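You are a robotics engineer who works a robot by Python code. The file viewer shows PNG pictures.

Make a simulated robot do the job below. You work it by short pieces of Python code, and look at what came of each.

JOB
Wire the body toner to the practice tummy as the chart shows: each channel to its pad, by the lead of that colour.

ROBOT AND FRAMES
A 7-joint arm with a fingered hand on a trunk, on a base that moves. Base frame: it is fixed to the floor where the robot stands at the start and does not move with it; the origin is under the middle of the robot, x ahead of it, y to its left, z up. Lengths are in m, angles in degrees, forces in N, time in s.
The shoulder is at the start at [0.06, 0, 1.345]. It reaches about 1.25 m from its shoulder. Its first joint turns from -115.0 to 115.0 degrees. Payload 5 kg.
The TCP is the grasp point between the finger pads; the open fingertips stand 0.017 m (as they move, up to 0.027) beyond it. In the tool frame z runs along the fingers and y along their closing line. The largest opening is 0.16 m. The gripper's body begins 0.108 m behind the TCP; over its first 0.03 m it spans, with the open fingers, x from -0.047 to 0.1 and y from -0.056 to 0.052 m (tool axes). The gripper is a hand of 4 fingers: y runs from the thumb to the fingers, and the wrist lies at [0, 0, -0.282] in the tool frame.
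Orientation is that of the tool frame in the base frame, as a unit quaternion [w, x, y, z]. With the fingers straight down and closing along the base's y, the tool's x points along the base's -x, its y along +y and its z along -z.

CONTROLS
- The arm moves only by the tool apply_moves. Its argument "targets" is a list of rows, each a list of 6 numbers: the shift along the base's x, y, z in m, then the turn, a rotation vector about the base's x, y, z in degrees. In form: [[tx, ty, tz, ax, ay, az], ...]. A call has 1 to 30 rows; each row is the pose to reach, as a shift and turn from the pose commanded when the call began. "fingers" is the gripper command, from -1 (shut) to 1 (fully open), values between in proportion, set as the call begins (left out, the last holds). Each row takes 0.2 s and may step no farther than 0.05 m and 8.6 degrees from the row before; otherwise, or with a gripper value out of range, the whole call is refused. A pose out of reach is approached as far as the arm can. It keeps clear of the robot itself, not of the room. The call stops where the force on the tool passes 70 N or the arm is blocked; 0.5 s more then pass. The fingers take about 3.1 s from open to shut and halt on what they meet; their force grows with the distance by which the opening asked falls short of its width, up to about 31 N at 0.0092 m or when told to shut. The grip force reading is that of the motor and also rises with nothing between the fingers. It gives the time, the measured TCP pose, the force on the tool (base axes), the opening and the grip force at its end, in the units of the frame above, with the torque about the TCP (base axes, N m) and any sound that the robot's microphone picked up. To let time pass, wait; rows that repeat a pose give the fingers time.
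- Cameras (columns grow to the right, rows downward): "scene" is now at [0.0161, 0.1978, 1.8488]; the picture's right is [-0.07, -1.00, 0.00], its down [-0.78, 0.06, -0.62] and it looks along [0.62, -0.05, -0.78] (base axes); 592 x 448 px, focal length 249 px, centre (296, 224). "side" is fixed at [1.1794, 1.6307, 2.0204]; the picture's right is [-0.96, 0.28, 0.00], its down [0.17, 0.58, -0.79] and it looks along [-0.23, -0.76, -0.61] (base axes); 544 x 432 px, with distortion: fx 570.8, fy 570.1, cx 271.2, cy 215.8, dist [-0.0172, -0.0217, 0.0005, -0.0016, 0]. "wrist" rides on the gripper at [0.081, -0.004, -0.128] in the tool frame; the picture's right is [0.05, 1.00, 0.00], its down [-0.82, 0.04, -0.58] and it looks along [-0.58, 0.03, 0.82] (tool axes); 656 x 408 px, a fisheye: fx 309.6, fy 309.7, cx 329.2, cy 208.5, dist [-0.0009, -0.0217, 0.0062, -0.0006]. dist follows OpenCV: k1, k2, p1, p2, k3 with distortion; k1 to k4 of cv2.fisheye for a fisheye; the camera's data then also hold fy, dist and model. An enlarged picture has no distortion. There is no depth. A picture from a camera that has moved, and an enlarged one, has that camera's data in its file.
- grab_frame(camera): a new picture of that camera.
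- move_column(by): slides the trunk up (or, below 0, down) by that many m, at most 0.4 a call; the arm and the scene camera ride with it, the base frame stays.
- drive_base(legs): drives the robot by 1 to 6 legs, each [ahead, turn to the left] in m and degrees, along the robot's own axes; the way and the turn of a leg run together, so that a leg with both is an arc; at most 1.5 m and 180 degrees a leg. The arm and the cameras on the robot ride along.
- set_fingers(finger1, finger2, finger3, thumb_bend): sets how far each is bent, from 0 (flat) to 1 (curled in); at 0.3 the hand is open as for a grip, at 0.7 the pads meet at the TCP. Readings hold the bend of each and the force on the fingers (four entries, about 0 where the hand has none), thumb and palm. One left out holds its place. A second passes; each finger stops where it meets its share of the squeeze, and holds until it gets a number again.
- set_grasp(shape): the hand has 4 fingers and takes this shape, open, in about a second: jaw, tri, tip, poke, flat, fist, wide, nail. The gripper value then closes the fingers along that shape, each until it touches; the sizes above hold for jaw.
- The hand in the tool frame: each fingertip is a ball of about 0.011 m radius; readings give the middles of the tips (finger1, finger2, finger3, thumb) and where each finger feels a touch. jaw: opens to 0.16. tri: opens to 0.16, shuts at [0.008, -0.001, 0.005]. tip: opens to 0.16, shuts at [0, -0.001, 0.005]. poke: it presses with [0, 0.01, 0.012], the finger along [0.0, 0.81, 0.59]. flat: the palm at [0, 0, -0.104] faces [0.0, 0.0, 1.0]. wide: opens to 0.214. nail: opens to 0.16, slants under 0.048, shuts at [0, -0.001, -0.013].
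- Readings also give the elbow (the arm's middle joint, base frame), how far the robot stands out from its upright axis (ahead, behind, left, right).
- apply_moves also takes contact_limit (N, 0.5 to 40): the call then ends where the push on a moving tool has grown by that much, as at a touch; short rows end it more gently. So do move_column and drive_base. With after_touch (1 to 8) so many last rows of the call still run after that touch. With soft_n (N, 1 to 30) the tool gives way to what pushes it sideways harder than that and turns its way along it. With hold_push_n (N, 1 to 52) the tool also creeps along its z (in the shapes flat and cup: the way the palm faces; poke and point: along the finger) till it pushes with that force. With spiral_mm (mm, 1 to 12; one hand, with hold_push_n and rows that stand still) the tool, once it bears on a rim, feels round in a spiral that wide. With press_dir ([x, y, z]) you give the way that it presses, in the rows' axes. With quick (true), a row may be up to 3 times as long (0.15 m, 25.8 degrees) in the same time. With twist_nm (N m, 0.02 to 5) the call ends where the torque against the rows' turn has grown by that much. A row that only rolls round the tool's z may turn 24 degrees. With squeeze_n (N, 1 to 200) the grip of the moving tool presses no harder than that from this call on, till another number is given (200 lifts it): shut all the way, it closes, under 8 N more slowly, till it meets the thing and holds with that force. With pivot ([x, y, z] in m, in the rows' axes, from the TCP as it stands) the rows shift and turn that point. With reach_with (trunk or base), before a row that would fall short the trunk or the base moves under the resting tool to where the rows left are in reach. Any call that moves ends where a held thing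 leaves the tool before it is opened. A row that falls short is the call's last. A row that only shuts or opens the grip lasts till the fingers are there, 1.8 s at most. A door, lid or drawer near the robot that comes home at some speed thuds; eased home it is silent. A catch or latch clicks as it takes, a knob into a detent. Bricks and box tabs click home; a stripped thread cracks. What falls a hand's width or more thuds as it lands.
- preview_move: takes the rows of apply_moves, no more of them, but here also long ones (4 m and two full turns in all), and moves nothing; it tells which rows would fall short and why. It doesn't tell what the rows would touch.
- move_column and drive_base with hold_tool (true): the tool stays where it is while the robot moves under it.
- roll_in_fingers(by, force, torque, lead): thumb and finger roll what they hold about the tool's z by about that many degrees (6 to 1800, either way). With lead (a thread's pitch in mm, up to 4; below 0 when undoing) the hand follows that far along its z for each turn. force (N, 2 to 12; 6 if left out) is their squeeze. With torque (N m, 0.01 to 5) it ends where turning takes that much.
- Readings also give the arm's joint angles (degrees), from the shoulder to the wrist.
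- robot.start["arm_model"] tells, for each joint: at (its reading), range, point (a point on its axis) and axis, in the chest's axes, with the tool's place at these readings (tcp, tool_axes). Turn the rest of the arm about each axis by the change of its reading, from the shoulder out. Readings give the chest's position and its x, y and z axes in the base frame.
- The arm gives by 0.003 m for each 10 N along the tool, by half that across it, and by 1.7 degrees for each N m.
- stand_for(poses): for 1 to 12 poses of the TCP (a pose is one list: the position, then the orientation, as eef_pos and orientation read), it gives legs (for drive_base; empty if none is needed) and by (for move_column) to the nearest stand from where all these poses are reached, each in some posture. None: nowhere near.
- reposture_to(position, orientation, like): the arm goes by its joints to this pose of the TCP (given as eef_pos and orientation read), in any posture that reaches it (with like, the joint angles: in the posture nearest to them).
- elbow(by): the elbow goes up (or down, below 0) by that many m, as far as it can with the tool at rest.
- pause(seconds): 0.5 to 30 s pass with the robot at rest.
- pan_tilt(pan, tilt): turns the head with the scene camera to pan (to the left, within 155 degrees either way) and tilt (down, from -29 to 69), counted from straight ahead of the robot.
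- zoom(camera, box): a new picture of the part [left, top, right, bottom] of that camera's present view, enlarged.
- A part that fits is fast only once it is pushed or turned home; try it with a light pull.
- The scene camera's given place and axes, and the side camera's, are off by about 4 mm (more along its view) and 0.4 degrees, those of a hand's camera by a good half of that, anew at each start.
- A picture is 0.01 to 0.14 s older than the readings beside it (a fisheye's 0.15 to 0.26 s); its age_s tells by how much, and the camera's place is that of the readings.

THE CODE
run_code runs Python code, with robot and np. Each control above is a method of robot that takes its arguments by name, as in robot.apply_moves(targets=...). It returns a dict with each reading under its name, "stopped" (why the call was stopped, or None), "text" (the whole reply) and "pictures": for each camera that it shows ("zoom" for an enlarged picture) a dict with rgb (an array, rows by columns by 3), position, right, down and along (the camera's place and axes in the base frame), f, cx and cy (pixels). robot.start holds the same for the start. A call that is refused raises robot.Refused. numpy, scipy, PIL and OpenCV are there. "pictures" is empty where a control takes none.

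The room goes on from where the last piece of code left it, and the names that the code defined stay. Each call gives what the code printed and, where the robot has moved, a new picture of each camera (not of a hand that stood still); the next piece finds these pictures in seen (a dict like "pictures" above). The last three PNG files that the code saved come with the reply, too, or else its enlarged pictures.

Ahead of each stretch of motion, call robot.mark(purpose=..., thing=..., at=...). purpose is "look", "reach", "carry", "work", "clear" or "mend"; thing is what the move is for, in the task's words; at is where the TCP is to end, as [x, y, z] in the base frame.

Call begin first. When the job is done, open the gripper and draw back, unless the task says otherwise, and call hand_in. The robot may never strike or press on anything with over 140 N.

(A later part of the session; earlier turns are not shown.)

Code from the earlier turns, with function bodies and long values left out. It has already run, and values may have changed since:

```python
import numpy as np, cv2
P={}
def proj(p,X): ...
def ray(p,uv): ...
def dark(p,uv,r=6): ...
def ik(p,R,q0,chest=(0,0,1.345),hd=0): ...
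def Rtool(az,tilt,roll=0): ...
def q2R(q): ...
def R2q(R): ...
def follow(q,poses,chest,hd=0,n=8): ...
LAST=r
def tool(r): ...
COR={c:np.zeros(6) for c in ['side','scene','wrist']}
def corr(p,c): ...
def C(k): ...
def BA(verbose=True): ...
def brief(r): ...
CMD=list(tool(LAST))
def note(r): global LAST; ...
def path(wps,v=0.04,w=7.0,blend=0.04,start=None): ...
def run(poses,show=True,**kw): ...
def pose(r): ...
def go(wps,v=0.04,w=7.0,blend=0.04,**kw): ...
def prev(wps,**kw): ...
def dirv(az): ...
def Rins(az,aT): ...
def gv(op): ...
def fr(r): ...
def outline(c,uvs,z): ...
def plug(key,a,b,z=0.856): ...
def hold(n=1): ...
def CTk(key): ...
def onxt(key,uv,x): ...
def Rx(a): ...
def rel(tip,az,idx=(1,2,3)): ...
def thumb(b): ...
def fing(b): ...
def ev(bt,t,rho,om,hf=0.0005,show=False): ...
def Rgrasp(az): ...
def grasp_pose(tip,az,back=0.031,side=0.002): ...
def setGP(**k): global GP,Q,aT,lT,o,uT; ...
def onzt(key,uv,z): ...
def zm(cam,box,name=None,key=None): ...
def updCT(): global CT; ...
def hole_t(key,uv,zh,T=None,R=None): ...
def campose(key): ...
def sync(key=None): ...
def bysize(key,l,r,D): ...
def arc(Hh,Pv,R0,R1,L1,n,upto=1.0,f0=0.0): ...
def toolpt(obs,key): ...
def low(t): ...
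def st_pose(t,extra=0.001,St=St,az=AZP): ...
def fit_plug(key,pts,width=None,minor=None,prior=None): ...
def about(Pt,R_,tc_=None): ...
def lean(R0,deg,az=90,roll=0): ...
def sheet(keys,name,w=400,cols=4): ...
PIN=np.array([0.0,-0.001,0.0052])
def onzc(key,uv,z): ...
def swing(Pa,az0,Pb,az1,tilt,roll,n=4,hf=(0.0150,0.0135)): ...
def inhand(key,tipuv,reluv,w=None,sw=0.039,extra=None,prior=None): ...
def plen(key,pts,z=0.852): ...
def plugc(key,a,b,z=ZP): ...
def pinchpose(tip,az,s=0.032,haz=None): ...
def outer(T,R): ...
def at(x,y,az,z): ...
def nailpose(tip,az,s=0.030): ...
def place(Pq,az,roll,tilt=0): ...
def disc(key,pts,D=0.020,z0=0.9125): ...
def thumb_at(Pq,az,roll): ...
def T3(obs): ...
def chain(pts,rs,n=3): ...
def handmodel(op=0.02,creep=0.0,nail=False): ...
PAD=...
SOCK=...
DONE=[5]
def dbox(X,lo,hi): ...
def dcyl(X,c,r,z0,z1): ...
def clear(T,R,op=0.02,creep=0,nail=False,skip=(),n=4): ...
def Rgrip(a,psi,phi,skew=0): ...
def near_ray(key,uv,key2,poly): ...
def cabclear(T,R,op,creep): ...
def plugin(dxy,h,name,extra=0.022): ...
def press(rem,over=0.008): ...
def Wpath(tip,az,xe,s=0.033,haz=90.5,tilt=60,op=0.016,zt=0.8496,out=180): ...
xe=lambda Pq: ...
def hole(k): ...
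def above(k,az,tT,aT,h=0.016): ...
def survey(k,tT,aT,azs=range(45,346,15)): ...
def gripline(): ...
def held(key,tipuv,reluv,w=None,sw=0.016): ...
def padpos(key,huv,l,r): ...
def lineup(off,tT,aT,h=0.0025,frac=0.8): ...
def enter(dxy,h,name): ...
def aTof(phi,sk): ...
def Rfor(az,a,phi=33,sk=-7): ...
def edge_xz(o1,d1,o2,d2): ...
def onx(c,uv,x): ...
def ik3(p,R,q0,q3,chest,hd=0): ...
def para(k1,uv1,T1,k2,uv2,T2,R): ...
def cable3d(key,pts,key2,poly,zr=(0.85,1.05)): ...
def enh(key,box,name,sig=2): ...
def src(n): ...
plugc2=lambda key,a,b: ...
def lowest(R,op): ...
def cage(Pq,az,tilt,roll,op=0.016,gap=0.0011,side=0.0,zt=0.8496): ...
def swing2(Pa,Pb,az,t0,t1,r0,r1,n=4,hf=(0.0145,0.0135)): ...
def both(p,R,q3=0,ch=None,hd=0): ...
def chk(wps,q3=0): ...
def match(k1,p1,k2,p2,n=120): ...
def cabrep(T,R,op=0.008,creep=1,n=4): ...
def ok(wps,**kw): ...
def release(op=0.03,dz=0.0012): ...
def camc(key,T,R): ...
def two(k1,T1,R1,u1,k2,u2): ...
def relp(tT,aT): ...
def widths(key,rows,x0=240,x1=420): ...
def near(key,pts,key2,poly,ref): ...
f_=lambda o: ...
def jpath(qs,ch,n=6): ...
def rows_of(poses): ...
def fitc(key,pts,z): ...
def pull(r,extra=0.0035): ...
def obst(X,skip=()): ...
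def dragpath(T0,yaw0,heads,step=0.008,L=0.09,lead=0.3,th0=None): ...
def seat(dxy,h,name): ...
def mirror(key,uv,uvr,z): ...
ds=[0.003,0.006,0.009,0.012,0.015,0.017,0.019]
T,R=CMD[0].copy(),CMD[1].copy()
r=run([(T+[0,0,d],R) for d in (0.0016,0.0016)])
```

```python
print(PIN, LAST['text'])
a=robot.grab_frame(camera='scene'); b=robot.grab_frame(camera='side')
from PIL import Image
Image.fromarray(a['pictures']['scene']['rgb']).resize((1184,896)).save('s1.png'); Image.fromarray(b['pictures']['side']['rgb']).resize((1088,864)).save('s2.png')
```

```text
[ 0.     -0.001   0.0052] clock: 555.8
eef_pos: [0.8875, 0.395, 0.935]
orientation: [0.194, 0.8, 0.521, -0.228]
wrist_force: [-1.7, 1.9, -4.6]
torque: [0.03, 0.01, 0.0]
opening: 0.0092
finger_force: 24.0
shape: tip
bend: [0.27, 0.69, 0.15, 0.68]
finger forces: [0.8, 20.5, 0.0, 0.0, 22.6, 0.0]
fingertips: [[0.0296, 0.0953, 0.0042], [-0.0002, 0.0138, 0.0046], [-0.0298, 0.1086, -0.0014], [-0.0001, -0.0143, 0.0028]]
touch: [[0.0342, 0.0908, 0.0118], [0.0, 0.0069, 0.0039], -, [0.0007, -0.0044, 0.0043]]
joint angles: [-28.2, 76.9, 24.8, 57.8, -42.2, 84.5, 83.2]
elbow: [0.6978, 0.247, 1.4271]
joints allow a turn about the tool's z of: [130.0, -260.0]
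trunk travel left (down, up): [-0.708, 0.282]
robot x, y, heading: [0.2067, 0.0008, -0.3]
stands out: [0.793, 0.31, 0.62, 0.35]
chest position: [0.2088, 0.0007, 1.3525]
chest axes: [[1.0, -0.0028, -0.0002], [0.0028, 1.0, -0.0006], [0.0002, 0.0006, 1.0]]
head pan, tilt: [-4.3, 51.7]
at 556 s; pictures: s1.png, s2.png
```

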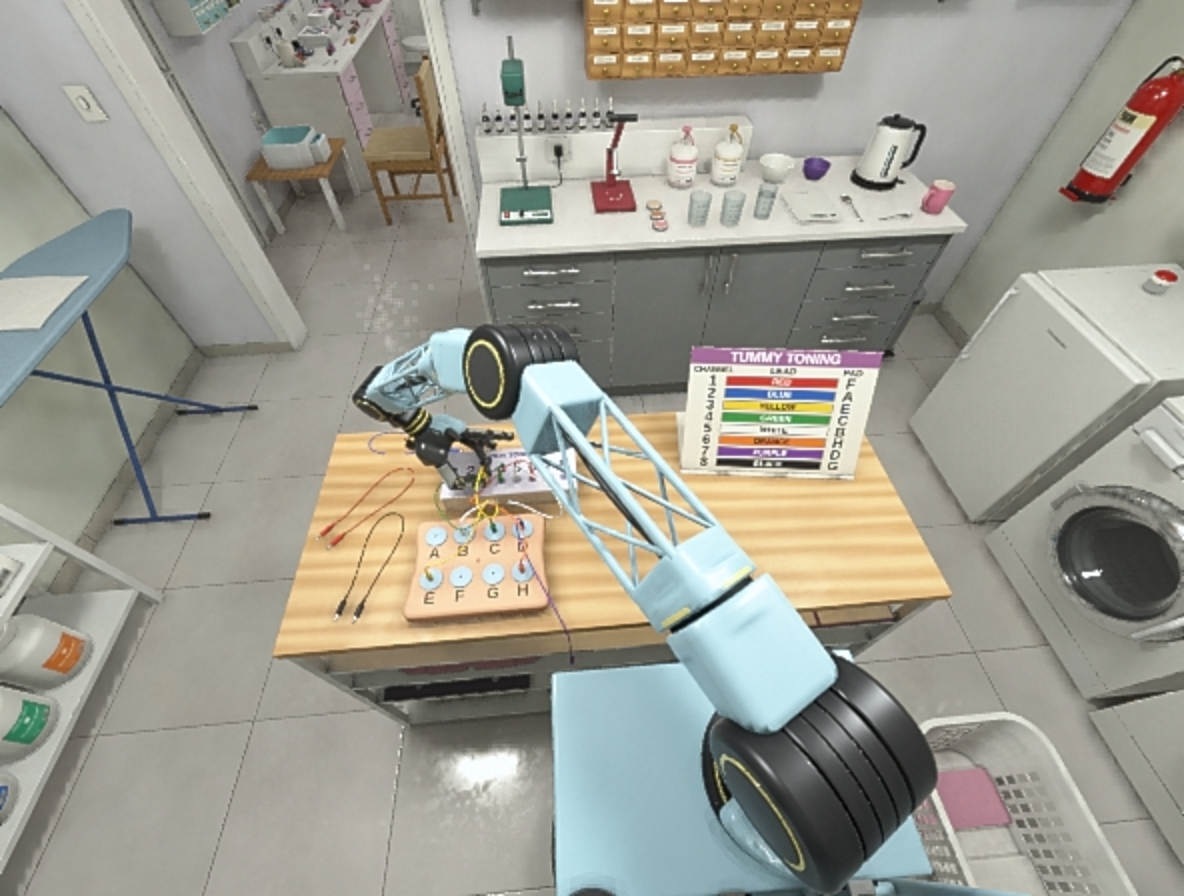

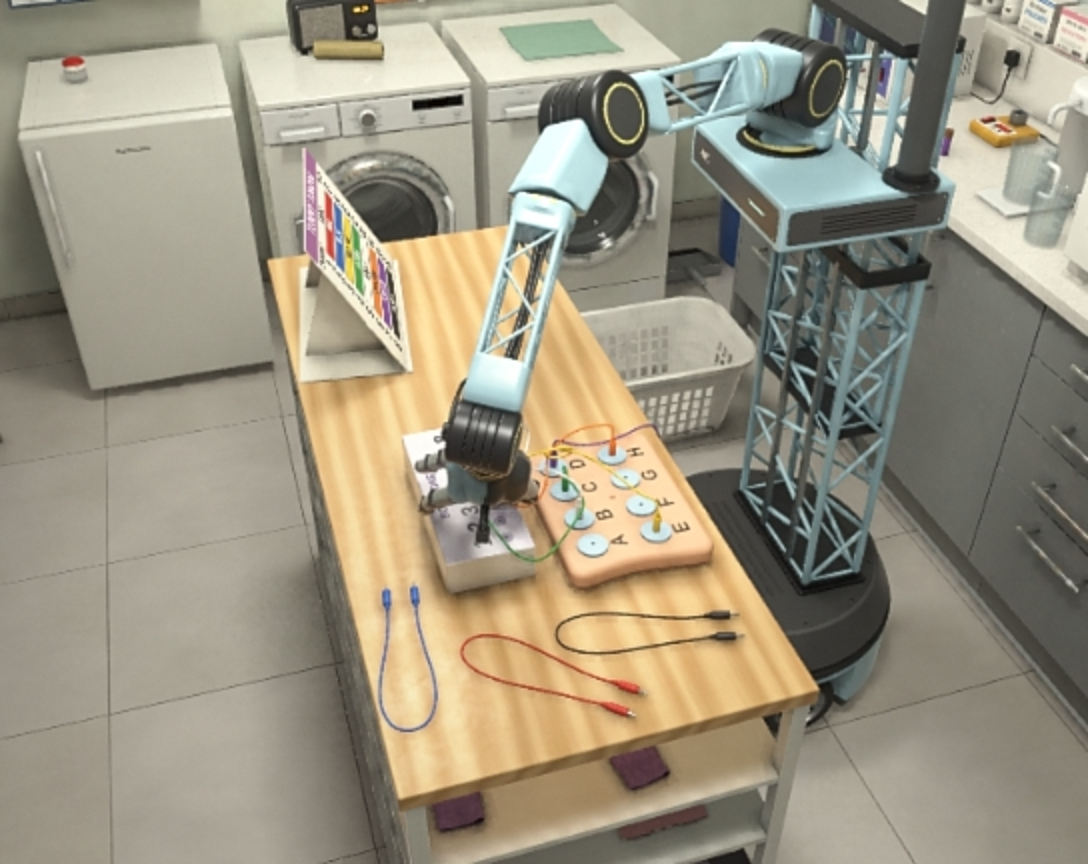

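```python
T,R=CMD[0].copy(),CMD[1].copy()
# pose for purple sweep / pinch from the left stand
chL=[0.209,0.62,1.3525]
for ch in ([0.209,0.62,1.3525],[0.209,0.62,1.25],[0.209,0.55,1.3525]):
    print(ch)
    Rp=Rins(188,aTof(33,-4))
    print(' pinch',both(np.array([0.555,0.10,0.70]),Rp,0,ch))
    print(' sweep',both(np.array([0.575,0.25,0.862]),Rp,0,ch),both(np.array([0.575,0.10,0.862]),Rp,0,ch))
    tT=PIN+0.033*aTof(33,-4)
    for az in (200,225,255,270):
        p,R_=above(7,az,tT,aTof(33,-4)); print(' s7',az,both(p,R_,0,ch))
print(survey(7,tT,aTof(33,-4)))
for tgt in ([0.62,-0.1,1.12],[0.6,-0.25,1.12],[0.55,-0.3,1.12]):
    print(tgt,both(np.array(tgt),Rp), both(np.array(tgt),Rins(150,aTof(20,-4))))
```

```text
[0.209, 0.62, 1.3525]
 pinch [[76, 81, 0, 95, -100, -34, -74], [76, 81, 0, 95, 80, 34, 106]]
 sweep [[69, 61, 0, 126, -76, -34, -95], [69, 61, 0, 126, 104, 34, 85]] [[74, 63, 0, 107, -106, -35, -65], [74, 63, 0, 107, 74, 35, 115]]
 s7 200 [[43, 55, 0, 102, -109, -33, -39], [43, 55, 0, 102, 71, 33, 141]]
 s7 225 [[43, 59, 0, 90, 48, 47, 142], [43, 59, 0, 90, -132, -47, -38]]
 s7 255 [[41, 65, 0, 75, 30, 64, 133], [41, 65, 0, 75, -150, -64, -47]]
 s7 270 [[39, 68, 0, 68, 23, 72, 127], [39, 68, 0, 68, -157, -72, -53]]
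[0.209, 0.62, 1.25]
 pinch [[76, 69, 0, 104, -103, -34, -70], [76, 69, 0, 104, 77, 34, 110]]
 sweep [[69, 47, 0, 132, -87, -33, -82], [69, 47, 0, 132, 93, 33, 98]] [[74, 51, 0, 113, -114, -37, -55], [74, 51, 0, 113, 66, 37, 125]]
 s7 200 [[43, 45, 0, 104, -119, -36, -27], [43, 45, 0, 104, 61, 36, 153]]
 s7 225 [[43, 50, 0, 93, 44, 52, 148], [43, 50, 0, 93, -136, -52, -32]]
 s7 255 [[41, 56, 0, 78, 29, 69, 136], [41, 56, 0, 78, -151, -69, -44]]
 s7 270 [[39, 59, 0, 71, 22, 77, 129], [39, 59, 0, 71, -158, -77, -51]]
[0.209, 0.55, 1.3525]
 pinch [[74, 80, 0, 104, -86, -33, -89], [74, 80, 0, 104, 94, 33, 91]]
 sweep [[65, 61, 0, 134, -62, -38, -108], [65, 61, 0, 134, 118, 38, 72]] [[72, 61, 0, 117, -92, -33, -79], [72, 61, 0, 117, 88, 33, 101]]
 s7 200 [[38, 52, 0, 109, -97, -30, -47], [38, 52, 0, 109, 83, 30, 133]]
 s7 225 [[39, 56, 0, 98, -126, -42, -42], [39, 56, 0, 98, 54, 42, 138]]
 s7 255 [[37, 61, 0, 84, 34, 58, 132], [37, 61, 0, 84, -146, -58, -48]]
 s7 270 [[35, 64, 0, 78, 26, 66, 127], [35, 64, 0, 78, -154, -66, -53]]
45 [(-10.9, 'th', 'plug6'), (-4.4, 'f1', 'toner'), (2.3, 'th', 'plug5')] [(-5.7, 'th', 'plug6')]
60 [(-3.9, 'f1', 'toner'), (-2.7, 'th', 'plug6'), (2.8, 'th', 'toner')] [(2.1, 'th', 'toner')]
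75 [(-2.9, 'f1', 'toner'), (2.8, 'th', 'toner'), (5.1, 'f2', 'toner')] [(2.1, 'th', 'toner')]
90 [(-4.4, 'f1', 'toner'), (2.8, 'th', 'toner'), (5.1, 'f2', 'toner')] [(2.1, 'th', 'toner')]
105 [(-4.4, 'f1', 'toner'), (2.8, 'th', 'toner'), (5.1, 'f2', 'toner')] [(2.1, 'th', 'toner')]
120 [(-4.4, 'f1', 'toner'), (2.0, 'f2', 'plug6'), (2.8, 'th', 'toner')] [(2.1, 'th', 'toner')]
135 [(-7.0, 'f2', 'plug6'), (-4.4, 'f1', 'toner'), (0.8, 'f1', 'plug4')] [(-1.6, 'f2', 'plug6')]
150 [(-14.4, 'f2', 'plug6'), (-10.6, 'f1', 'plug4'), (-4.4, 'f1', 'toner')] [(-10.6, 'f2', 'plug6')]
165 [(-14.2, 'f2', 'plug6'), (-8.6, 'f1', 'plug4'), (-4.4, 'f1', 'toner')] [(-18.5, 'f2', 'plug6')]
180 [(-6.1, 'f2', 'plug6'), (-4.4, 'f1', 'toner'), (2.8, 'th', 'toner')] [(-11.0, 'f2', 'plug6')]
195 [(-6.4, 'f3', 'plug4'), (1.1, 'f2', 'plug6'), (2.8, 'th', 'toner')] [(-4.3, 'f2', 'plug6')]
210 [(2.8, 'th', 'toner'), (5.1, 'f2', 'toner'), (6.7, 'f2', 'plug6')] [(2.0, 'f2', 'plug6')]
225 [(2.8, 'th', 'toner'), (5.1, 'f2', 'toner'), (10.3, 'f2', 'plug6')] [(-13.4, 'f1', 'plugD')]
240 [(2.8, 'th', 'toner'), (5.1, 'f2', 'toner'), (14.4, 'f2', 'plug6')] [(2.1, 'th', 'toner')]
255 [(2.8, 'th', 'toner'), (5.1, 'f2', 'toner'), (18.5, 'f2', 'plug6')] [(2.1, 'th', 'toner')]
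270 [(2.8, 'th', 'toner'), (5.1, 'f2', 'toner'), (21.9, 'th', 'plug6')] [(2.1, 'th', 'toner')]
285 [(2.8, 'th', 'toner'), (5.1, 'f2', 'toner'), (18.0, 'th', 'plug6')] [(2.1, 'th', 'toner')]
300 [(2.8, 'th', 'toner'), (5.1, 'f2', 'toner'), (13.5, 'th', 'plug6')] [(2.1, 'th', 'toner')]
315 [(2.8, 'th', 'toner'), (5.1, 'f2', 'toner'), (9.3, 'th', 'plug6')] [(2.1, 'th', 'toner')]
330 [(2.8, 'th', 'toner'), (5.1, 'f2', 'toner'), (5.6, 'th', 'plug6')] [(0.3, 'th', 'plug6')]
345 [(-0.5, 'th', 'plug6'), (2.8, 'th', 'toner'), (5.1, 'f2', 'toner')] [(-5.4, 'th', 'plug6')]
None
[0.62, -0.1, 1.12] [[35, 18, 0, 161, -54, -32, -80], [35, 18, 0, 161, 126, 32, 100]] [[15, 12, 0, 158, 4, -11, -81], [15, 12, 0, 158, -176, 11, 99]]
[0.6, -0.25, 1.12] [[58, 21, 0, 148, -91, -32, -64], [58, 21, 0, 148, 89, 32, 116]] [[43, 15, 0, 151, -59, -10, -43], [43, 15, 0, 151, 121, 10, 137]]
[0.55, -0.3, 1.12] [[69, 23, 0, 145, -104, -34, -61], [69, 23, 0, 145, 76, 34, 119]] [[55, 16, 0, 150, -78, -13, -36], [55, 16, 0, 150, 102, 13, 144]]
at 556 s; pictures: none, as the robot has not moved
```

```python
T,R=CMD[0].copy(),CMD[1].copy()
ch=LAST['chest position']
T1=T-[0,0,0.0015]-0.05*R[:,2]; T2=T1-0.03*R[:,2]+[0,0,0.07]
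q2=ik3(T2,R,np.array(LAST['joint angles']),20,ch); print(np.round(q2))
Rp=Rins(188,aTof(33,-4)); Tt=np.array([0.575,-0.36,1.08]); print(both(Tt,Rp))
qe=ik3(Tt,Rp,np.array([69,30,0,140,85,34,110.]),0,ch); print(np.round(qe))
jp=jpath([q2,qe],ch,8)
for p,R_ in jp: print(np.round(p,3),np.round(R_[:,2],2),clear(p,R_,0.03,n=1))
wps=[(T1,R),(T2,R)]+[(p,R_) for p,R_ in jp[:-1]]+[(Tt,Rp)]
prev(wps)
```

```text
[-33.  70.  20.  52. -34.  94.  77.]
[[69, 31, 0, 137, -104, -34, -61], [69, 31, 0, 137, 76, 34, 119]]
[ 69.  31.  -0. 137.  76.  34. 119.]
[0.915 0.323 1.058] [-0.39 -0.34 -0.86] [(83.6, 'th', 'plug4')]
[0.911 0.213 1.054] [-0.52 -0.06 -0.85] [(91.2, 'th', 'plug6')]
[0.897 0.111 1.059] [-0.5   0.25 -0.83] [(108.8, 'f1', 'chart')]
[0.877 0.011 1.068] [-0.33  0.51 -0.8 ] [(62.9, 'cam', 'chart')]
[ 0.845 -0.094  1.077] [-0.05  0.64 -0.77] [(129.2, 'cam', 'chart')]
[ 0.789 -0.2    1.083] [ 0.24  0.59 -0.77] [(183.5, 'th', 'chart')]
[ 0.7   -0.297  1.083] [ 0.46  0.41 -0.79] [(210.0, 'f1', 'table')]
[ 0.575 -0.36   1.08 ] [ 0.52  0.16 -0.84] [(210.6, 'th', 'table')]
every row is in reach
fingertips at the last pose, as now bent (base frame): [[0.536, -0.271, 1.068], [0.577, -0.347, 1.077], [0.581, -0.252, 1.105], [0.581, -0.374, 1.077]]
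at 556 s; pictures: scene, wrist, side
```

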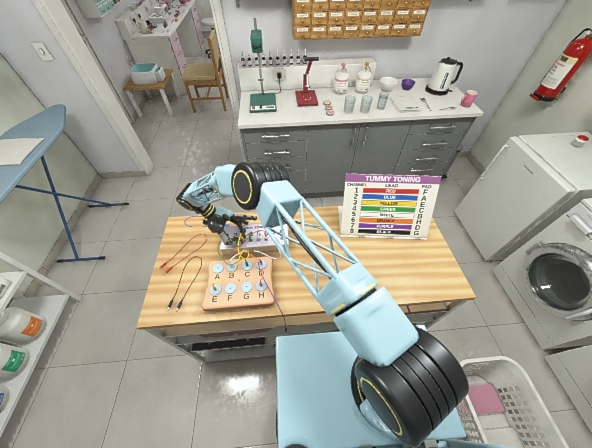

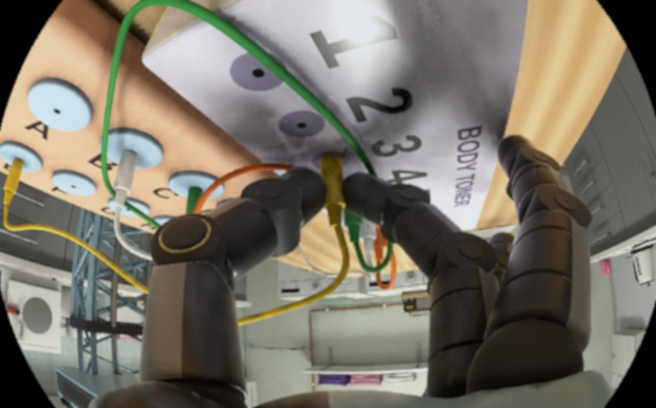

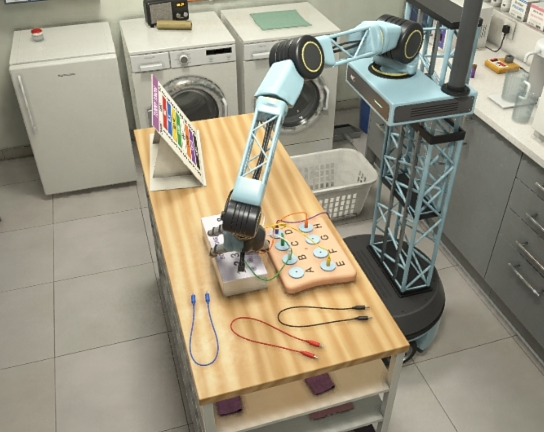

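```python
sh=[0.02,0.06,0.10,0.12,0.12,0.09,0.05]
wps=[(T1,R),(T2,R)]+[(p-[s,0,0],R_) for (p,R_),s in zip(jp[:-1],sh)]+[(Tt,Rp)]
for p,R_ in wps[2:]: print(np.round(p,2),clear(p,R_,0.03,n=1),both(p,R_))
if ok(wps):
    DONE.append(3)
    robot.mark(purpose='clear',thing='yellow plug in socket 3',at=[float(x) for x in T2])
    release(dz=0.0015)
    ps=path(wps,v=0.04,w=7)
    r=run(ps[:6],show=False)
    if not r['stopped']:
        robot.mark(purpose='reach',thing="purple lead's free end",at=[0.575,0.26,1.08])
        r=run(ps[6:])
```

```text
[0.89 0.32 1.06] [(82.1, 'f2', 'plug6')] [[-30, 61, 0, 67, -6, 82, 75], [-30, 61, 0, 67, 174, -82, -105]]
[0.85 0.21 1.05] [(103.5, 'th', 'plug6')] [[-17, 54, 0, 85, 6, 72, 80], [-17, 54, 0, 85, -174, -72, -100]]
[0.8  0.11 1.06] [(153.2, 'th', 'toner')] [[-3, 47, 0, 102, 18, 63, 83], [-3, 47, 0, 102, -162, -63, -97]]
[0.76 0.01 1.07] [(166.7, 'cam', 'chart')] [[13, 42, 0, 114, 30, 57, 85], [13, 42, 0, 114, -150, -57, -95]]
[ 0.72 -0.09  1.08] [(180.6, 'f1', 'table')] [[30, 39, 0, 121, 41, 53, 90], [30, 39, 0, 121, -139, -53, -90]]
[ 0.7  -0.2   1.08] [(195.1, 'f1', 'table')] [[45, 37, 0, 125, 51, 49, 98], [45, 37, 0, 125, -129, -49, -82]]
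[ 0.65 -0.3   1.08] [(210.9, 'f1', 'table')] [[59, 35, 0, 130, 62, 43, 109], [59, 35, 0, 130, -118, -43, -71]]
[ 0.57 -0.36  1.08] [(210.6, 'th', 'table')] [[69, 31, 0, 137, -104, -34, -61], [69, 31, 0, 137, 76, 34, 119]]
every row is in reach
t 567.5 stop: None | pos [0.5761, -0.3598, 1.081] F [0.3, -0.3, 0.1]  Tq [-0.01, 0.01, 0.0]
   bend [0.02, 0.62, 0.01, 0.63] ff [0.1, 0.0, 0.0, 0.1, 0.1, 0.0] q [85.1, 32.6, 18.7, 136.6, 68.4, 25.4, 125.4]
   > joints allow a turn about the tool's z of: [50.0, -180.0]
at 568 s; pictures: scene, wrist, side
```

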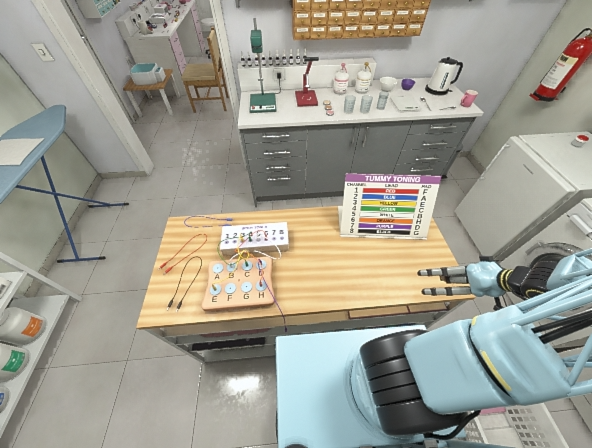

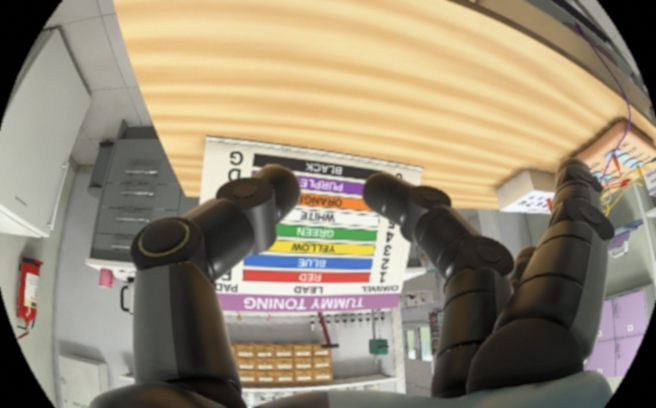

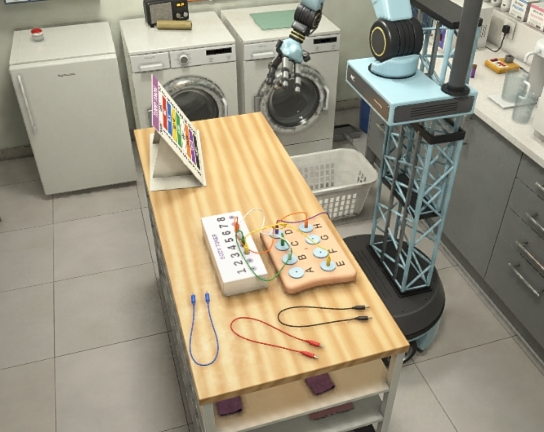

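```python
zm('side',[195,195,365,305],'a.png','sd1'); zm('scene',[195,215,305,340],'b.png','sc1'); zm('scene',[255,275,315,340],'c.png','sc2'); print(LAST['text'])
```

```text
clock: 567.5
eef_pos: [0.5761, -0.3598, 1.081]
orientation: [0.283, -0.078, 0.954, 0.061]
wrist_force: [0.3, -0.3, 0.1]
torque: [-0.01, 0.01, 0.0]
opening: 0.03
finger_force: 0.0
shape: tip
bend: [0.02, 0.62, 0.01, 0.63]
finger forces: [0.1, 0.0, 0.0, 0.1, 0.1, 0.0]
fingertips: [[0.0301, 0.1257, -0.0146], [0.0004, 0.0264, 0.0057], [-0.0306, 0.1252, -0.0153], [-0.0003, -0.0279, 0.004]]
joint angles: [85.1, 32.6, 18.7, 136.6, 68.4, 25.4, 125.4]
elbow: [0.3068, -0.3043, 1.751]
joints allow a turn about the tool's z of: [50.0, -180.0]
trunk travel left (down, up): [-0.708, 0.282]
robot x, y, heading: [0.2067, 0.0008, -0.3]
stands out: [0.397, 0.31, 0.35, 0.47]
chest position: [0.2074, 0.0001, 1.3517]
chest axes: [[1.0, -0.0028, 0.0], [0.0028, 1.0, 0.0001], [0.0, -0.0001, 1.0]]
head pan, tilt: [-4.3, 51.7]
at 568 s; pictures: a.png, b.png, c.png
```

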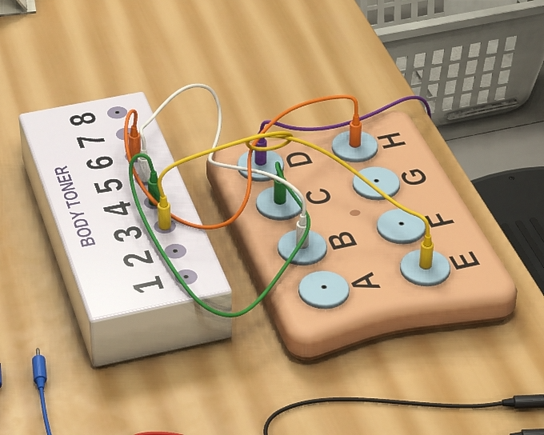

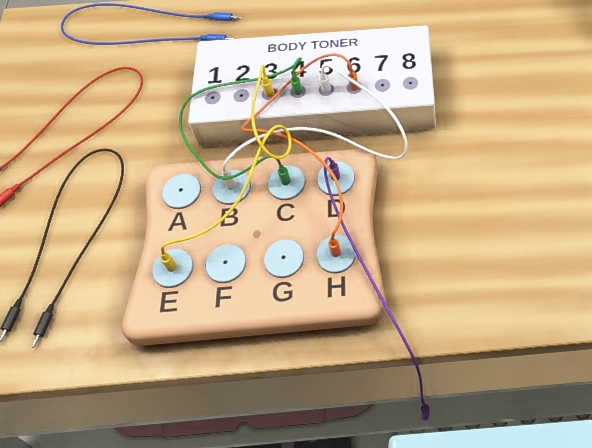

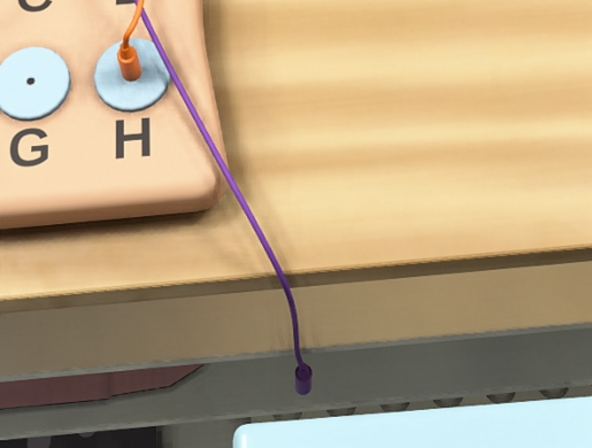

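```python
def Wp(P,az,tilt,roll): 
    R=Rtool(az,tilt,roll); return np.array(P,float)-R@PIN,R
tT=PIN+0.033*aTof(33,-4); aT=aTof(33,-4)
tests={'blk0':Wp((0.645,0.68,0.857),167,0,0),'blkW':Wp((0.645,0.795,0.857),150,60,23),'blkW2':Wp((0.645,0.795,0.857),180,60,23),
'redW':Wp((0.72,0.795,0.857),170,60,23),'blue0':Wp((1.065,0.485,0.857),225,0,0),'blueW':Wp((1.113,0.485,0.857),268,60,-23),
'G':above('G',160,tT,aT),'A':above('A',125,tT,aT),'F':above('F',180,tT,aT),'s8':above(8,270,tT,aT),'s1':above(1,90,tT,aT),'s2':above(2,90,tT,aT),
'pinchF':(np.array([0.555,0.38,0.72]),Rins(188,aT)),'pinchL':(np.array([0.77,0.80,0.76]),Rins(90,aT))}
for ch in ([0.209,0.62,1.3525],[0.209,0.62,1.15],[0.209,0.72,1.3525],[0.209,0.80,1.25]):
    print(ch)
    for k,(p,R_) in tests.items():
        W=p-0.282*R_[:,2]; print('  ',k,'d %.2f'%np.linalg.norm(W-np.array(ch)-[0.06,0,0]),[q for q in both(p,R_,0,ch) if q[5]>0])
```

```text
[0.209, 0.62, 1.3525]
   blk0 d 0.43 [[-9, 55, 0, 137, -180, 12, 112]]
   blkW d 0.73 [[-9, 76, 0, 93, 24, 73, -59]]
   blkW2 d 0.76 [[-20, 77, 0, 86, 7, 79, -62]]
   redW d 0.82 [[-15, 81, 0, 75, 11, 87, -59]]
   blue0 d 0.83 [[10, 71, 0, 71, 0, 39, -145]]
   blueW d 0.98 []
   G d 0.37 [[42, 50, 0, 145, 158, 47, 87]]
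   A d 0.42 [[1, 49, 0, 138, -142, 39, 105]]
   F d 0.36 [[40, 50, 0, 146, 144, 45, 80]]
   s8 d 0.87 [[41, 70, 0, 62, 21, 75, 127]]
   s1 d 0.61 [[0, 51, 0, 111, -73, 35, 66]]
   s2 d 0.61 [[3, 52, 0, 111, -75, 34, 66]]
   pinchF d 0.51 [[64, 82, 0, 127, 132, 46, 56]]
   pinchL d 0.68 [[-35, 74, 0, 100, -56, 36, 88]]
[0.209, 0.62, 1.15]
   blk0 d 0.38 [[-9, 24, 0, 144, 0, 12, -68]]
   blkW d 0.65 [[-9, 54, 0, 106, 24, 81, -55]]
   blkW2 d 0.69 [[-20, 56, 0, 100, 7, 86, -61]]
   redW d 0.75 [[-15, 60, 0, 89, 11, 93, -58]]
   blue0 d 0.81 [[10, 54, 0, 77, 0, 50, -145]]
   blueW d 0.93 [[-7, 80, 0, 41, -56, 92, -169]]
   G d 0.33 [[42, 15, 0, 150, 132, 22, 118]]
   A d 0.39 [[1, 19, 0, 143, -105, 24, 63]]
   F d 0.32 [[40, 15, 0, 151, 109, 26, 122]]
   s8 d 0.86 [[41, 55, 0, 65, 21, 86, 131]]
   s1 d 0.60 [[0, 31, 0, 114, -53, 43, 41]]
   s2 d 0.60 [[3, 31, 0, 114, -54, 41, 39]]
   pinchF d 0.37 [[64, 55, 0, 145, 124, 41, 66]]
   pinchL d 0.60 [[-35, 51, 0, 113, -47, 42, 76]]
[0.209, 0.72, 1.3525]
   blk0 d 0.43 [[6, 55, 0, 137, -180, 12, 97]]
   blkW d 0.72 [[0, 76, 0, 94, 16, 73, -61]]
   blkW2 d 0.73 [[-12, 76, 0, 91, -1, 75, -64]]
   redW d 0.80 [[-7, 80, 0, 78, 4, 84, -62]]
   blue0 d 0.85 [[16, 73, 0, 65, 0, 42, -151]]
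   blueW d 0.98 []
   G d 0.44 [[52, 49, 0, 136, 144, 37, 92]]
   A d 0.44 [[16, 49, 0, 136, -153, 38, 102]]
   F d 0.43 [[52, 49, 0, 138, 128, 37, 88]]
   s8 d 0.94 [[46, 81, 0, 38, 19, 89, 128]]
   s1 d 0.62 [[10, 52, 0, 110, -80, 32, 63]]
   s2 d 0.63 [[13, 52, 0, 109, -81, 31, 62]]
   pinchF d 0.57 [[70, 78, 0, 118, 116, 37, 70]]
   pinchL d 0.64 [[-26, 73, 0, 107, -73, 33, 98]]
[0.209, 0.8, 1.25]
   blk0 d 0.41 []
   blkW d 0.68 [[7, 65, 0, 101, 9, 77, -61]]
   blkW2 d 0.68 [[-5, 65, 0, 101, -7, 77, -66]]
   redW d 0.75 [[-1, 68, 0, 88, -2, 86, -65]]
   blue0 d 0.86 [[22, 67, 0, 64, 0, 50, -157]]
   blueW d 0.95 [[4, 91, 0, 32, -62, 84, -173]]
   G d 0.47 [[58, 36, 0, 131, 115, 26, 118]]
   A d 0.44 [[26, 35, 0, 136, -154, 25, 90]]
   F d 0.46 [[58, 36, 0, 133, 96, 30, 118]]
   s8 d 0.98 []
   s1 d 0.62 [[17, 42, 0, 110, -70, 32, 44]]
   s2 d 0.63 [[20, 43, 0, 108, -70, 31, 41]]
   pinchF d 0.57 [[73, 65, 0, 118, 96, 33, 90]]
   pinchL d 0.56 [[-18, 61, 0, 119, -81, 33, 97]]
at 568 s; pictures: none, as the robot has not moved
```

```python
robot.mark(purpose='reach',thing="purple lead's free end",at=[0.575,0.30,1.08])
P0=np.array(LAST['eef_pos']); 
r=robot.drive_base(legs=[[-0.14,90],[0.66,0],[0.14,-89.7]]); print(r['text'])
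CMD[:]=list(pose(r)); note(r)
```

```text
clock: 579.1
eef_pos: [0.5806, 0.2952, 1.082]
orientation: [0.282, -0.075, 0.955, 0.061]
wrist_force: [-0.8, 0.2, 0.7]
torque: [-0.01, -0.01, -0.01]
opening: 0.03
finger_force: 0.0
shape: tip
bend: [0.02, 0.62, 0.01, 0.63]
finger forces: [0.0, 0.0, 0.0, 0.0, 0.0, 0.0]
fingertips: [[0.0301, 0.1257, -0.0146], [0.0004, 0.0264, 0.0057], [-0.0306, 0.1252, -0.0153], [-0.0003, -0.0279, 0.004]]
joint angles: [85.0, 32.6, 18.6, 136.6, 68.4, 25.5, 125.3]
elbow: [0.3135, 0.357, 1.7512]
trunk travel left (down, up): [-0.707, 0.283]
robot x, y, heading: [0.2135, 0.661, -0.3]
stands out: [0.397, 0.31, 0.35, 0.47]
chest position: [0.215, 0.6574, 1.3522]
chest axes: [[1.0, -0.0096, 0.0003], [0.0096, 1.0, 0.0002], [-0.0003, -0.0001, 1.0]]
head pan, tilt: [-4.3, 51.7]
at 579 s; pictures: scene, wrist, side
```

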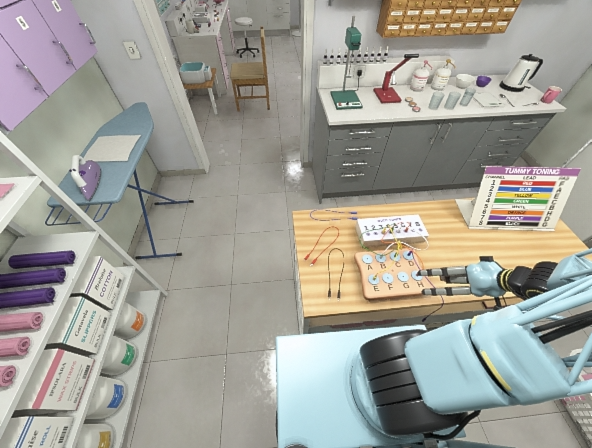

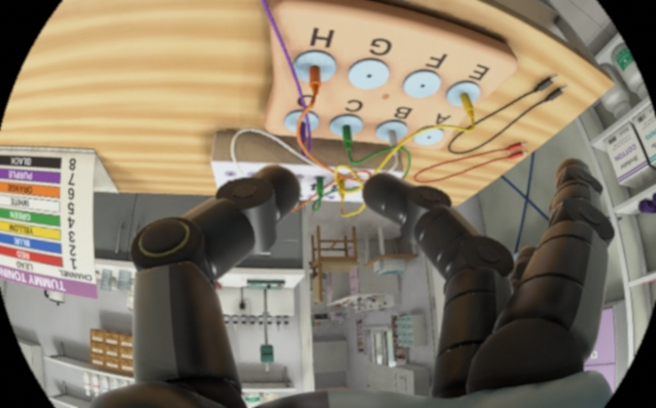

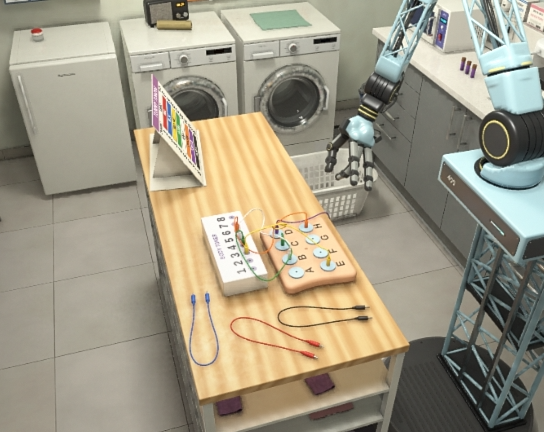

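```python
zm('scene',[350,205,450,325],'a.png','sc3'); zm('wrist',[240,0,500,162],'b.png','w1')
for k in ['A','F','G',1,2,7,8]:
    print(k,np.round(proj(C('sc3'),hole(k))[0],1),np.round(proj(C('w1'),hole(k))[0],1))
for key,n in (('sc3','a.png'),('w1','b.png')):
    im=P[key]['rgb'].copy(); im=cv2.resize(im,None,fx=2,fy=2,interpolation=cv2.INTER_CUBIC)
    for k in list(PAD)+list(SOCK):
        u=proj(C(key),hole(k))[0]; cv2.circle(im,(int(round(u[0]*2+0.5)),int(round(u[1]*2+0.5))),2,(255,0,0),-1)
    Image.fromarray(im).save(n)
print(COR)
```

```text
A [174.5 200.9] [406.3 507.1]
F [250.9 272.1] [398.8 398.2]
G [308.  266.7] [288.2 383.7]
1 [176.6 108.8] [309.1 596.3]
2 [204.8 106.6] [271.1 594.3]
7 [344.2  95.3] [ 63.  583.1]
8 [371.8  93.1] [ 17.4 580.7]
{'side': array([-0.    , -0.0005, -0.0014,  0.0012,  0.0007,  0.0022]), 'scene': array([ 0.0004, -0.002 ,  0.0004, -0.0025, -0.0022,  0.0015]), 'wrist': array([ 0.0001, -0.0026, -0.0006, -0.0003, -0.0004,  0.0001])}
at 579 s; pictures: a.png, b.png
```

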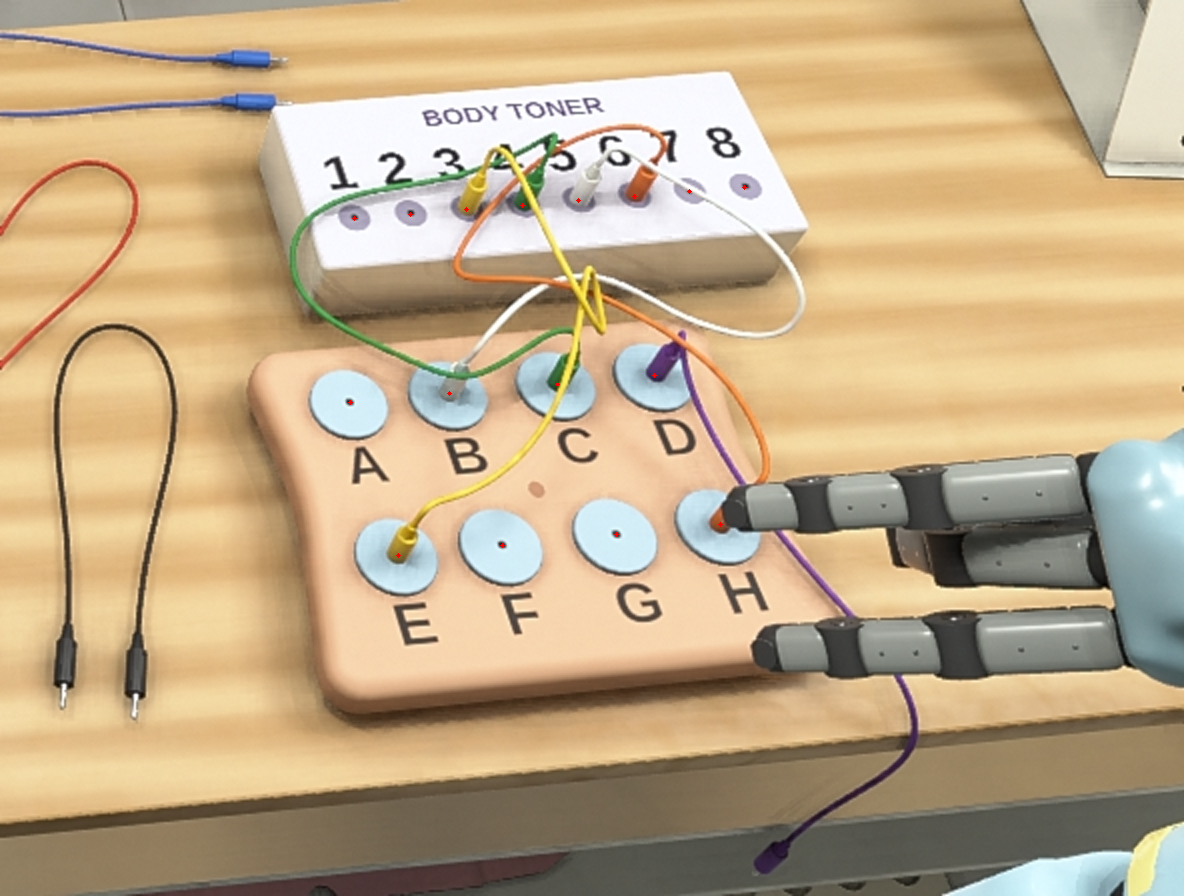

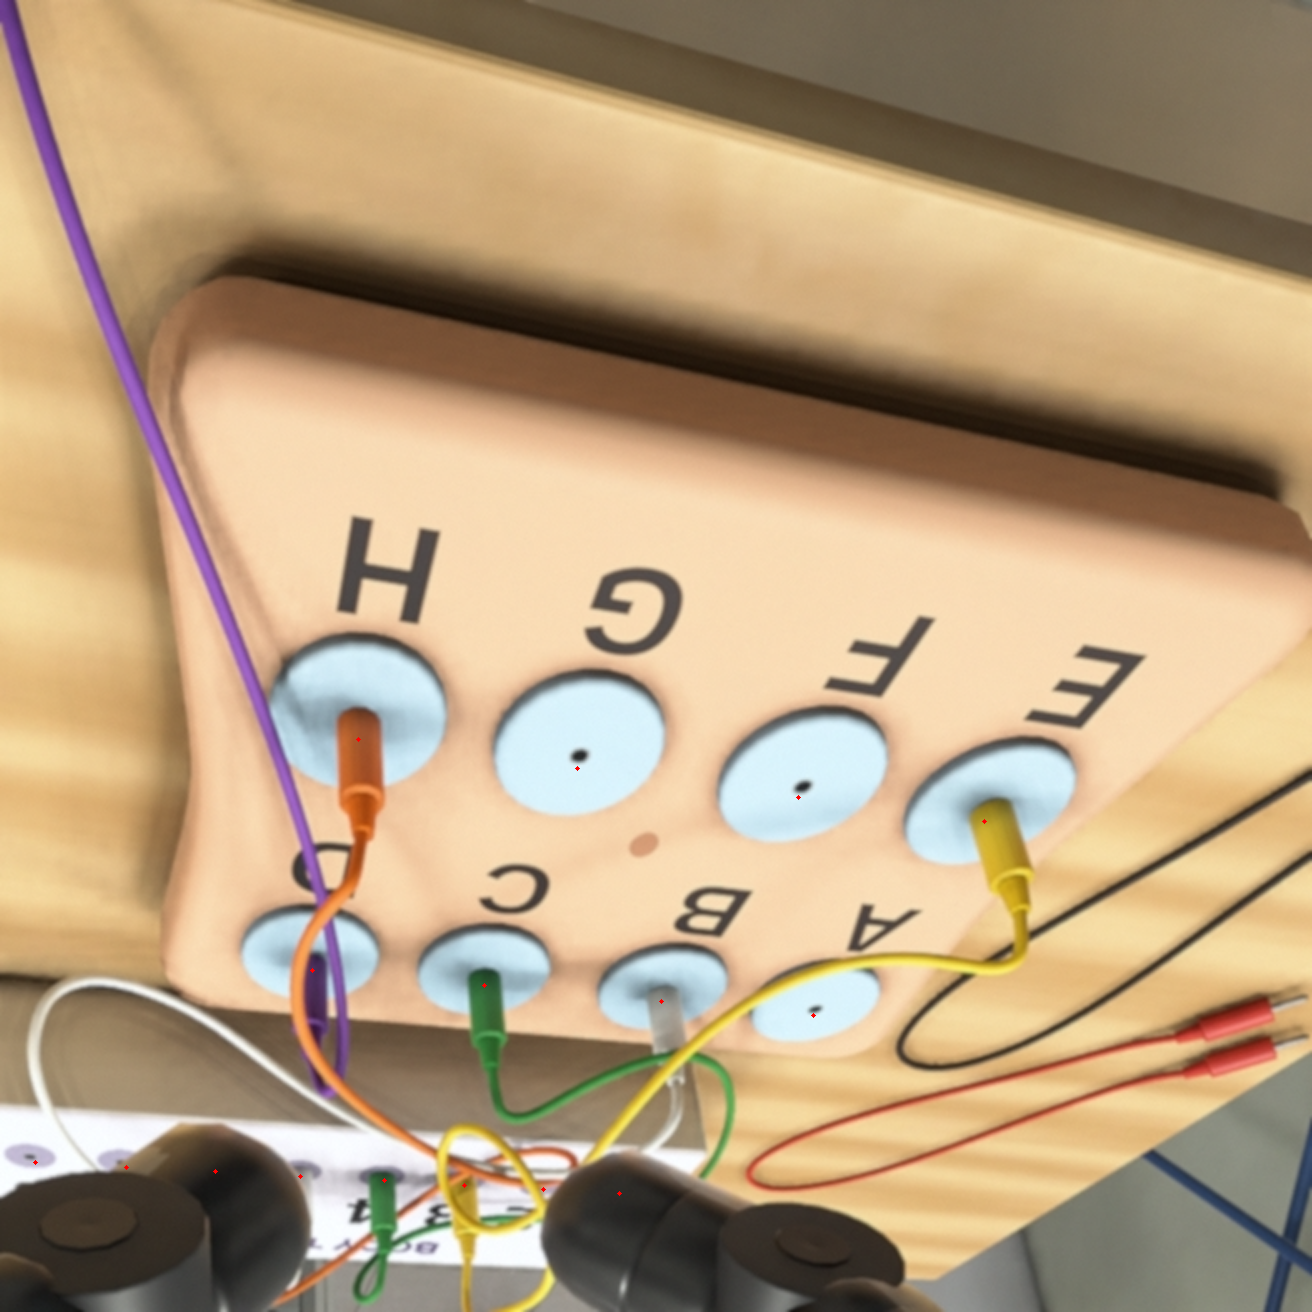

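```python
zm('scene',[405,272,445,327],'a.png','sc4'); zm('side',[295,200,340,235],'b.png','sd2'); zm('wrist',[200,0,330,81],'c.png','w2')
```

```text
at 579 s; pictures: a.png, b.png, c.png
```

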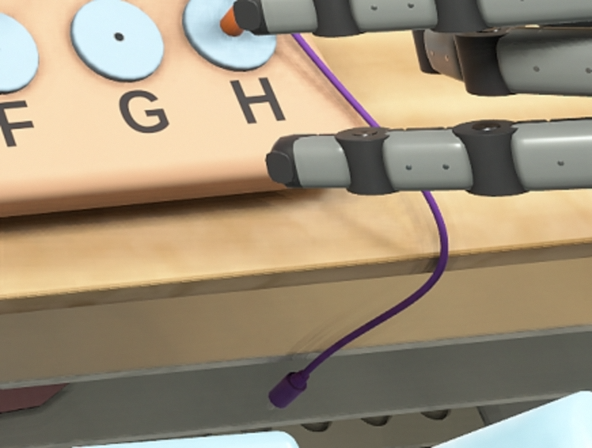

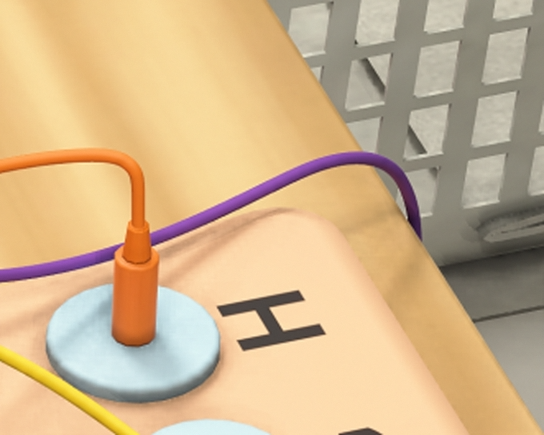

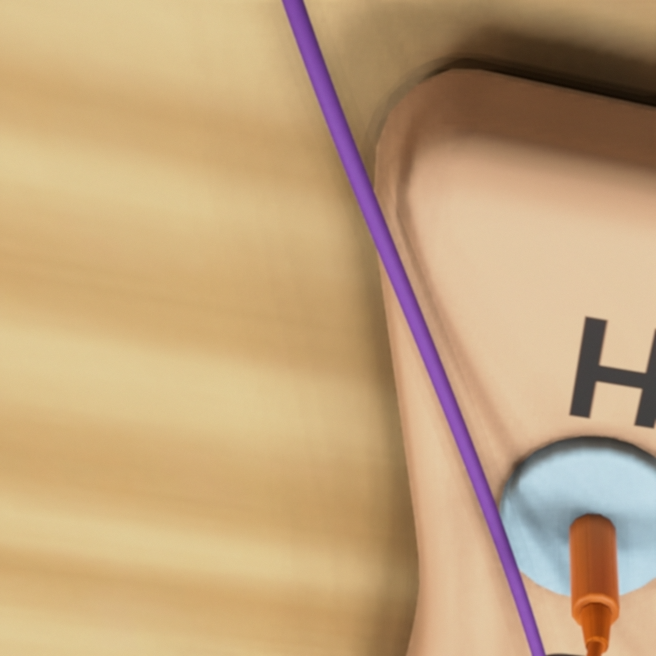

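```python
def cab3(key,pts,key2,poly,t0=0.3,t1=2.2):
    out=[]
    pl=np.concatenate([np.linspace(poly[i],poly[i+1],60) for i in range(len(poly)-1)])
    for uv in pts:
        o,d=ray(C(key),uv); ts=np.linspace(t0,t1,2500); X=o+ts[:,None]*d
        from scipy.spatial import cKDTree
        e=cKDTree(pl).query(proj(C(key2),X))[0]; i=e.argmin(); print(uv,np.round(X[i],4),'e %.1f'%e[i]); out.append(X[i])
    return np.array(out)
poly2=[(140,8),(170,68),(200,128),(230,182),(260,235),(280,270),(292,298),(297,335),(301,362)]
print('side/sc2'); cab3('sd2',[(170,234),(220,211),(270,186),(320,164),(355,158),(385,165),(405,188),(414,220)],'sc2',poly2)
print('sc4/sc2'); cab3('sc4',[(300,40),(340,85),(372,123),(428,195),(441,228),(443,255),(432,285),(390,317),(340,345),(305,373)],'sc2',poly2)
print('sc4/side'); cab3('sc4',[(300,40),(340,85),(372,123),(428,195),(441,228),(443,255)],'sd2',[(100,258),(170,234),(220,211),(270,186),(320,164),(355,158),(385,165),(405,188),(414,220)])
```

```text
side/sc2
(170, 234) [0.6497 0.2759 0.9003] e 0.6
(220, 211) [0.6325 0.2678 0.8983] e 0.4
(270, 186) [0.6149 0.259  0.8964] e 0.2
(320, 164) [0.5968 0.2496 0.8931] e 0.3
(355, 158) [0.5834 0.242  0.8867] e 0.2
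(385, 165) [0.571  0.2343 0.876 ] e 0.3
(405, 188) [0.5614 0.2272 0.8608] e 0.3
(414, 220) [0.5564 0.2239 0.846 ] e 0.4
sc4/sc2
(300, 40) [0.6576 0.2797 0.9031] e 0.5
(340, 85) [0.6327 0.2685 0.9011] e 0.3
(372, 123) [0.6133 0.2583 0.8967] e 0.3
(428, 195) [0.5789 0.2397 0.8852] e 0.3
(441, 228) [0.5671 0.2314 0.8704] e 0.1
(443, 255) [0.5594 0.2256 0.8529] e 0.3
(432, 285) [0.5537 0.2209 0.8253] e 0.3
(390, 317) [0.5542 0.2206 0.7762] e 0.3
(340, 345) [0.5588 0.2207 0.7179] e 0.1
(305, 373) [0.5588 0.2205 0.6698] e 4.0
sc4/side
(300, 40) [0.6586 0.2782 0.9006] e 0.3
(340, 85) [0.6362 0.2632 0.8926] e 0.3
(372, 123) [0.614  0.2572 0.8949] e 0.5
(428, 195) [0.5797 0.2381 0.8827] e 0.7
(441, 228) [0.5673 0.2311 0.8698] e 0.4
(443, 255) [0.5592 0.226  0.8535] e 0.6
at 579 s; pictures: none, as the robot has not moved
```

```python
Ra=Rins(205,aTof(25,0)); Ta=np.array([0.580,0.241,0.870])
print('low',Ta[2]+lowest(Ra,0.03)-0.8496, clear(Ta,Ra,0.03))
Rb=Rins(212,aTof(25,0)); Tb=np.array([0.586,0.075,0.870])
print(clear(Tb,Rb,0.03))
w1=[(Ta-0.07*Ra[:,2],Ra),(Ta,Ra)]; chk(w1+[(Tb,Rb)]); ok(w1+[(Tb,Rb)])
for p,R_ in path(w1): print(np.round(p,3),clear(p,R_,0.03,n=2))
```

```text
low 0.0020243065555601847 [(1.6, 'f2', 'table'), (1.8, 'th', 'table'), (22.6, 'f2', 'tummy'), (30.6, 'th', 'tummy')]
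[(1.6, 'f2', 'table'), (1.8, 'th', 'table'), (39.0, 'f3', 'table'), (58.8, 'f1', 'table')]
[0.55 0.23 0.93] [[70, 50, 0, 123, 70, 27, 106], [70, 50, 0, 123, -110, -27, -74]]
[0.58 0.24 0.87] [[67, 58, 0, 120, 83, 25, 96], [67, 58, 0, 120, -97, -25, -84]]
[0.59 0.08 0.87] [[72, 63, 0, 94, 43, 37, 128], [72, 63, 0, 94, -137, -37, -52]]
every row is in reach
[0.578 0.289 1.069] [(137.2, 'th', 'plugH'), (139.7, 'f2', 'plugH')]
[0.573 0.277 1.042] [(123.0, 'f2', 'plugH'), (124.0, 'th', 'plugH')]
[0.567 0.263 1.009] [(103.5, 'th', 'tummy'), (108.0, 'f2', 'tummy')]
[0.561 0.248 0.976] [(78.9, 'th', 'tummy'), (81.3, 'f2', 'tummy')]
[0.559 0.237 0.943] [(58.8, 'f2', 'tummy'), (60.4, 'th', 'tummy')]
[0.564 0.234 0.91 ] [(39.9, 'f2', 'tummy'), (41.6, 'f2', 'table')]
[0.574 0.238 0.883] [(14.9, 'f2', 'table'), (15.1, 'th', 'table')]
[0.58  0.241 0.87 ] [(1.6, 'f2', 'table'), (1.8, 'th', 'table')]
at 579 s; pictures: scene, wrist, side
```

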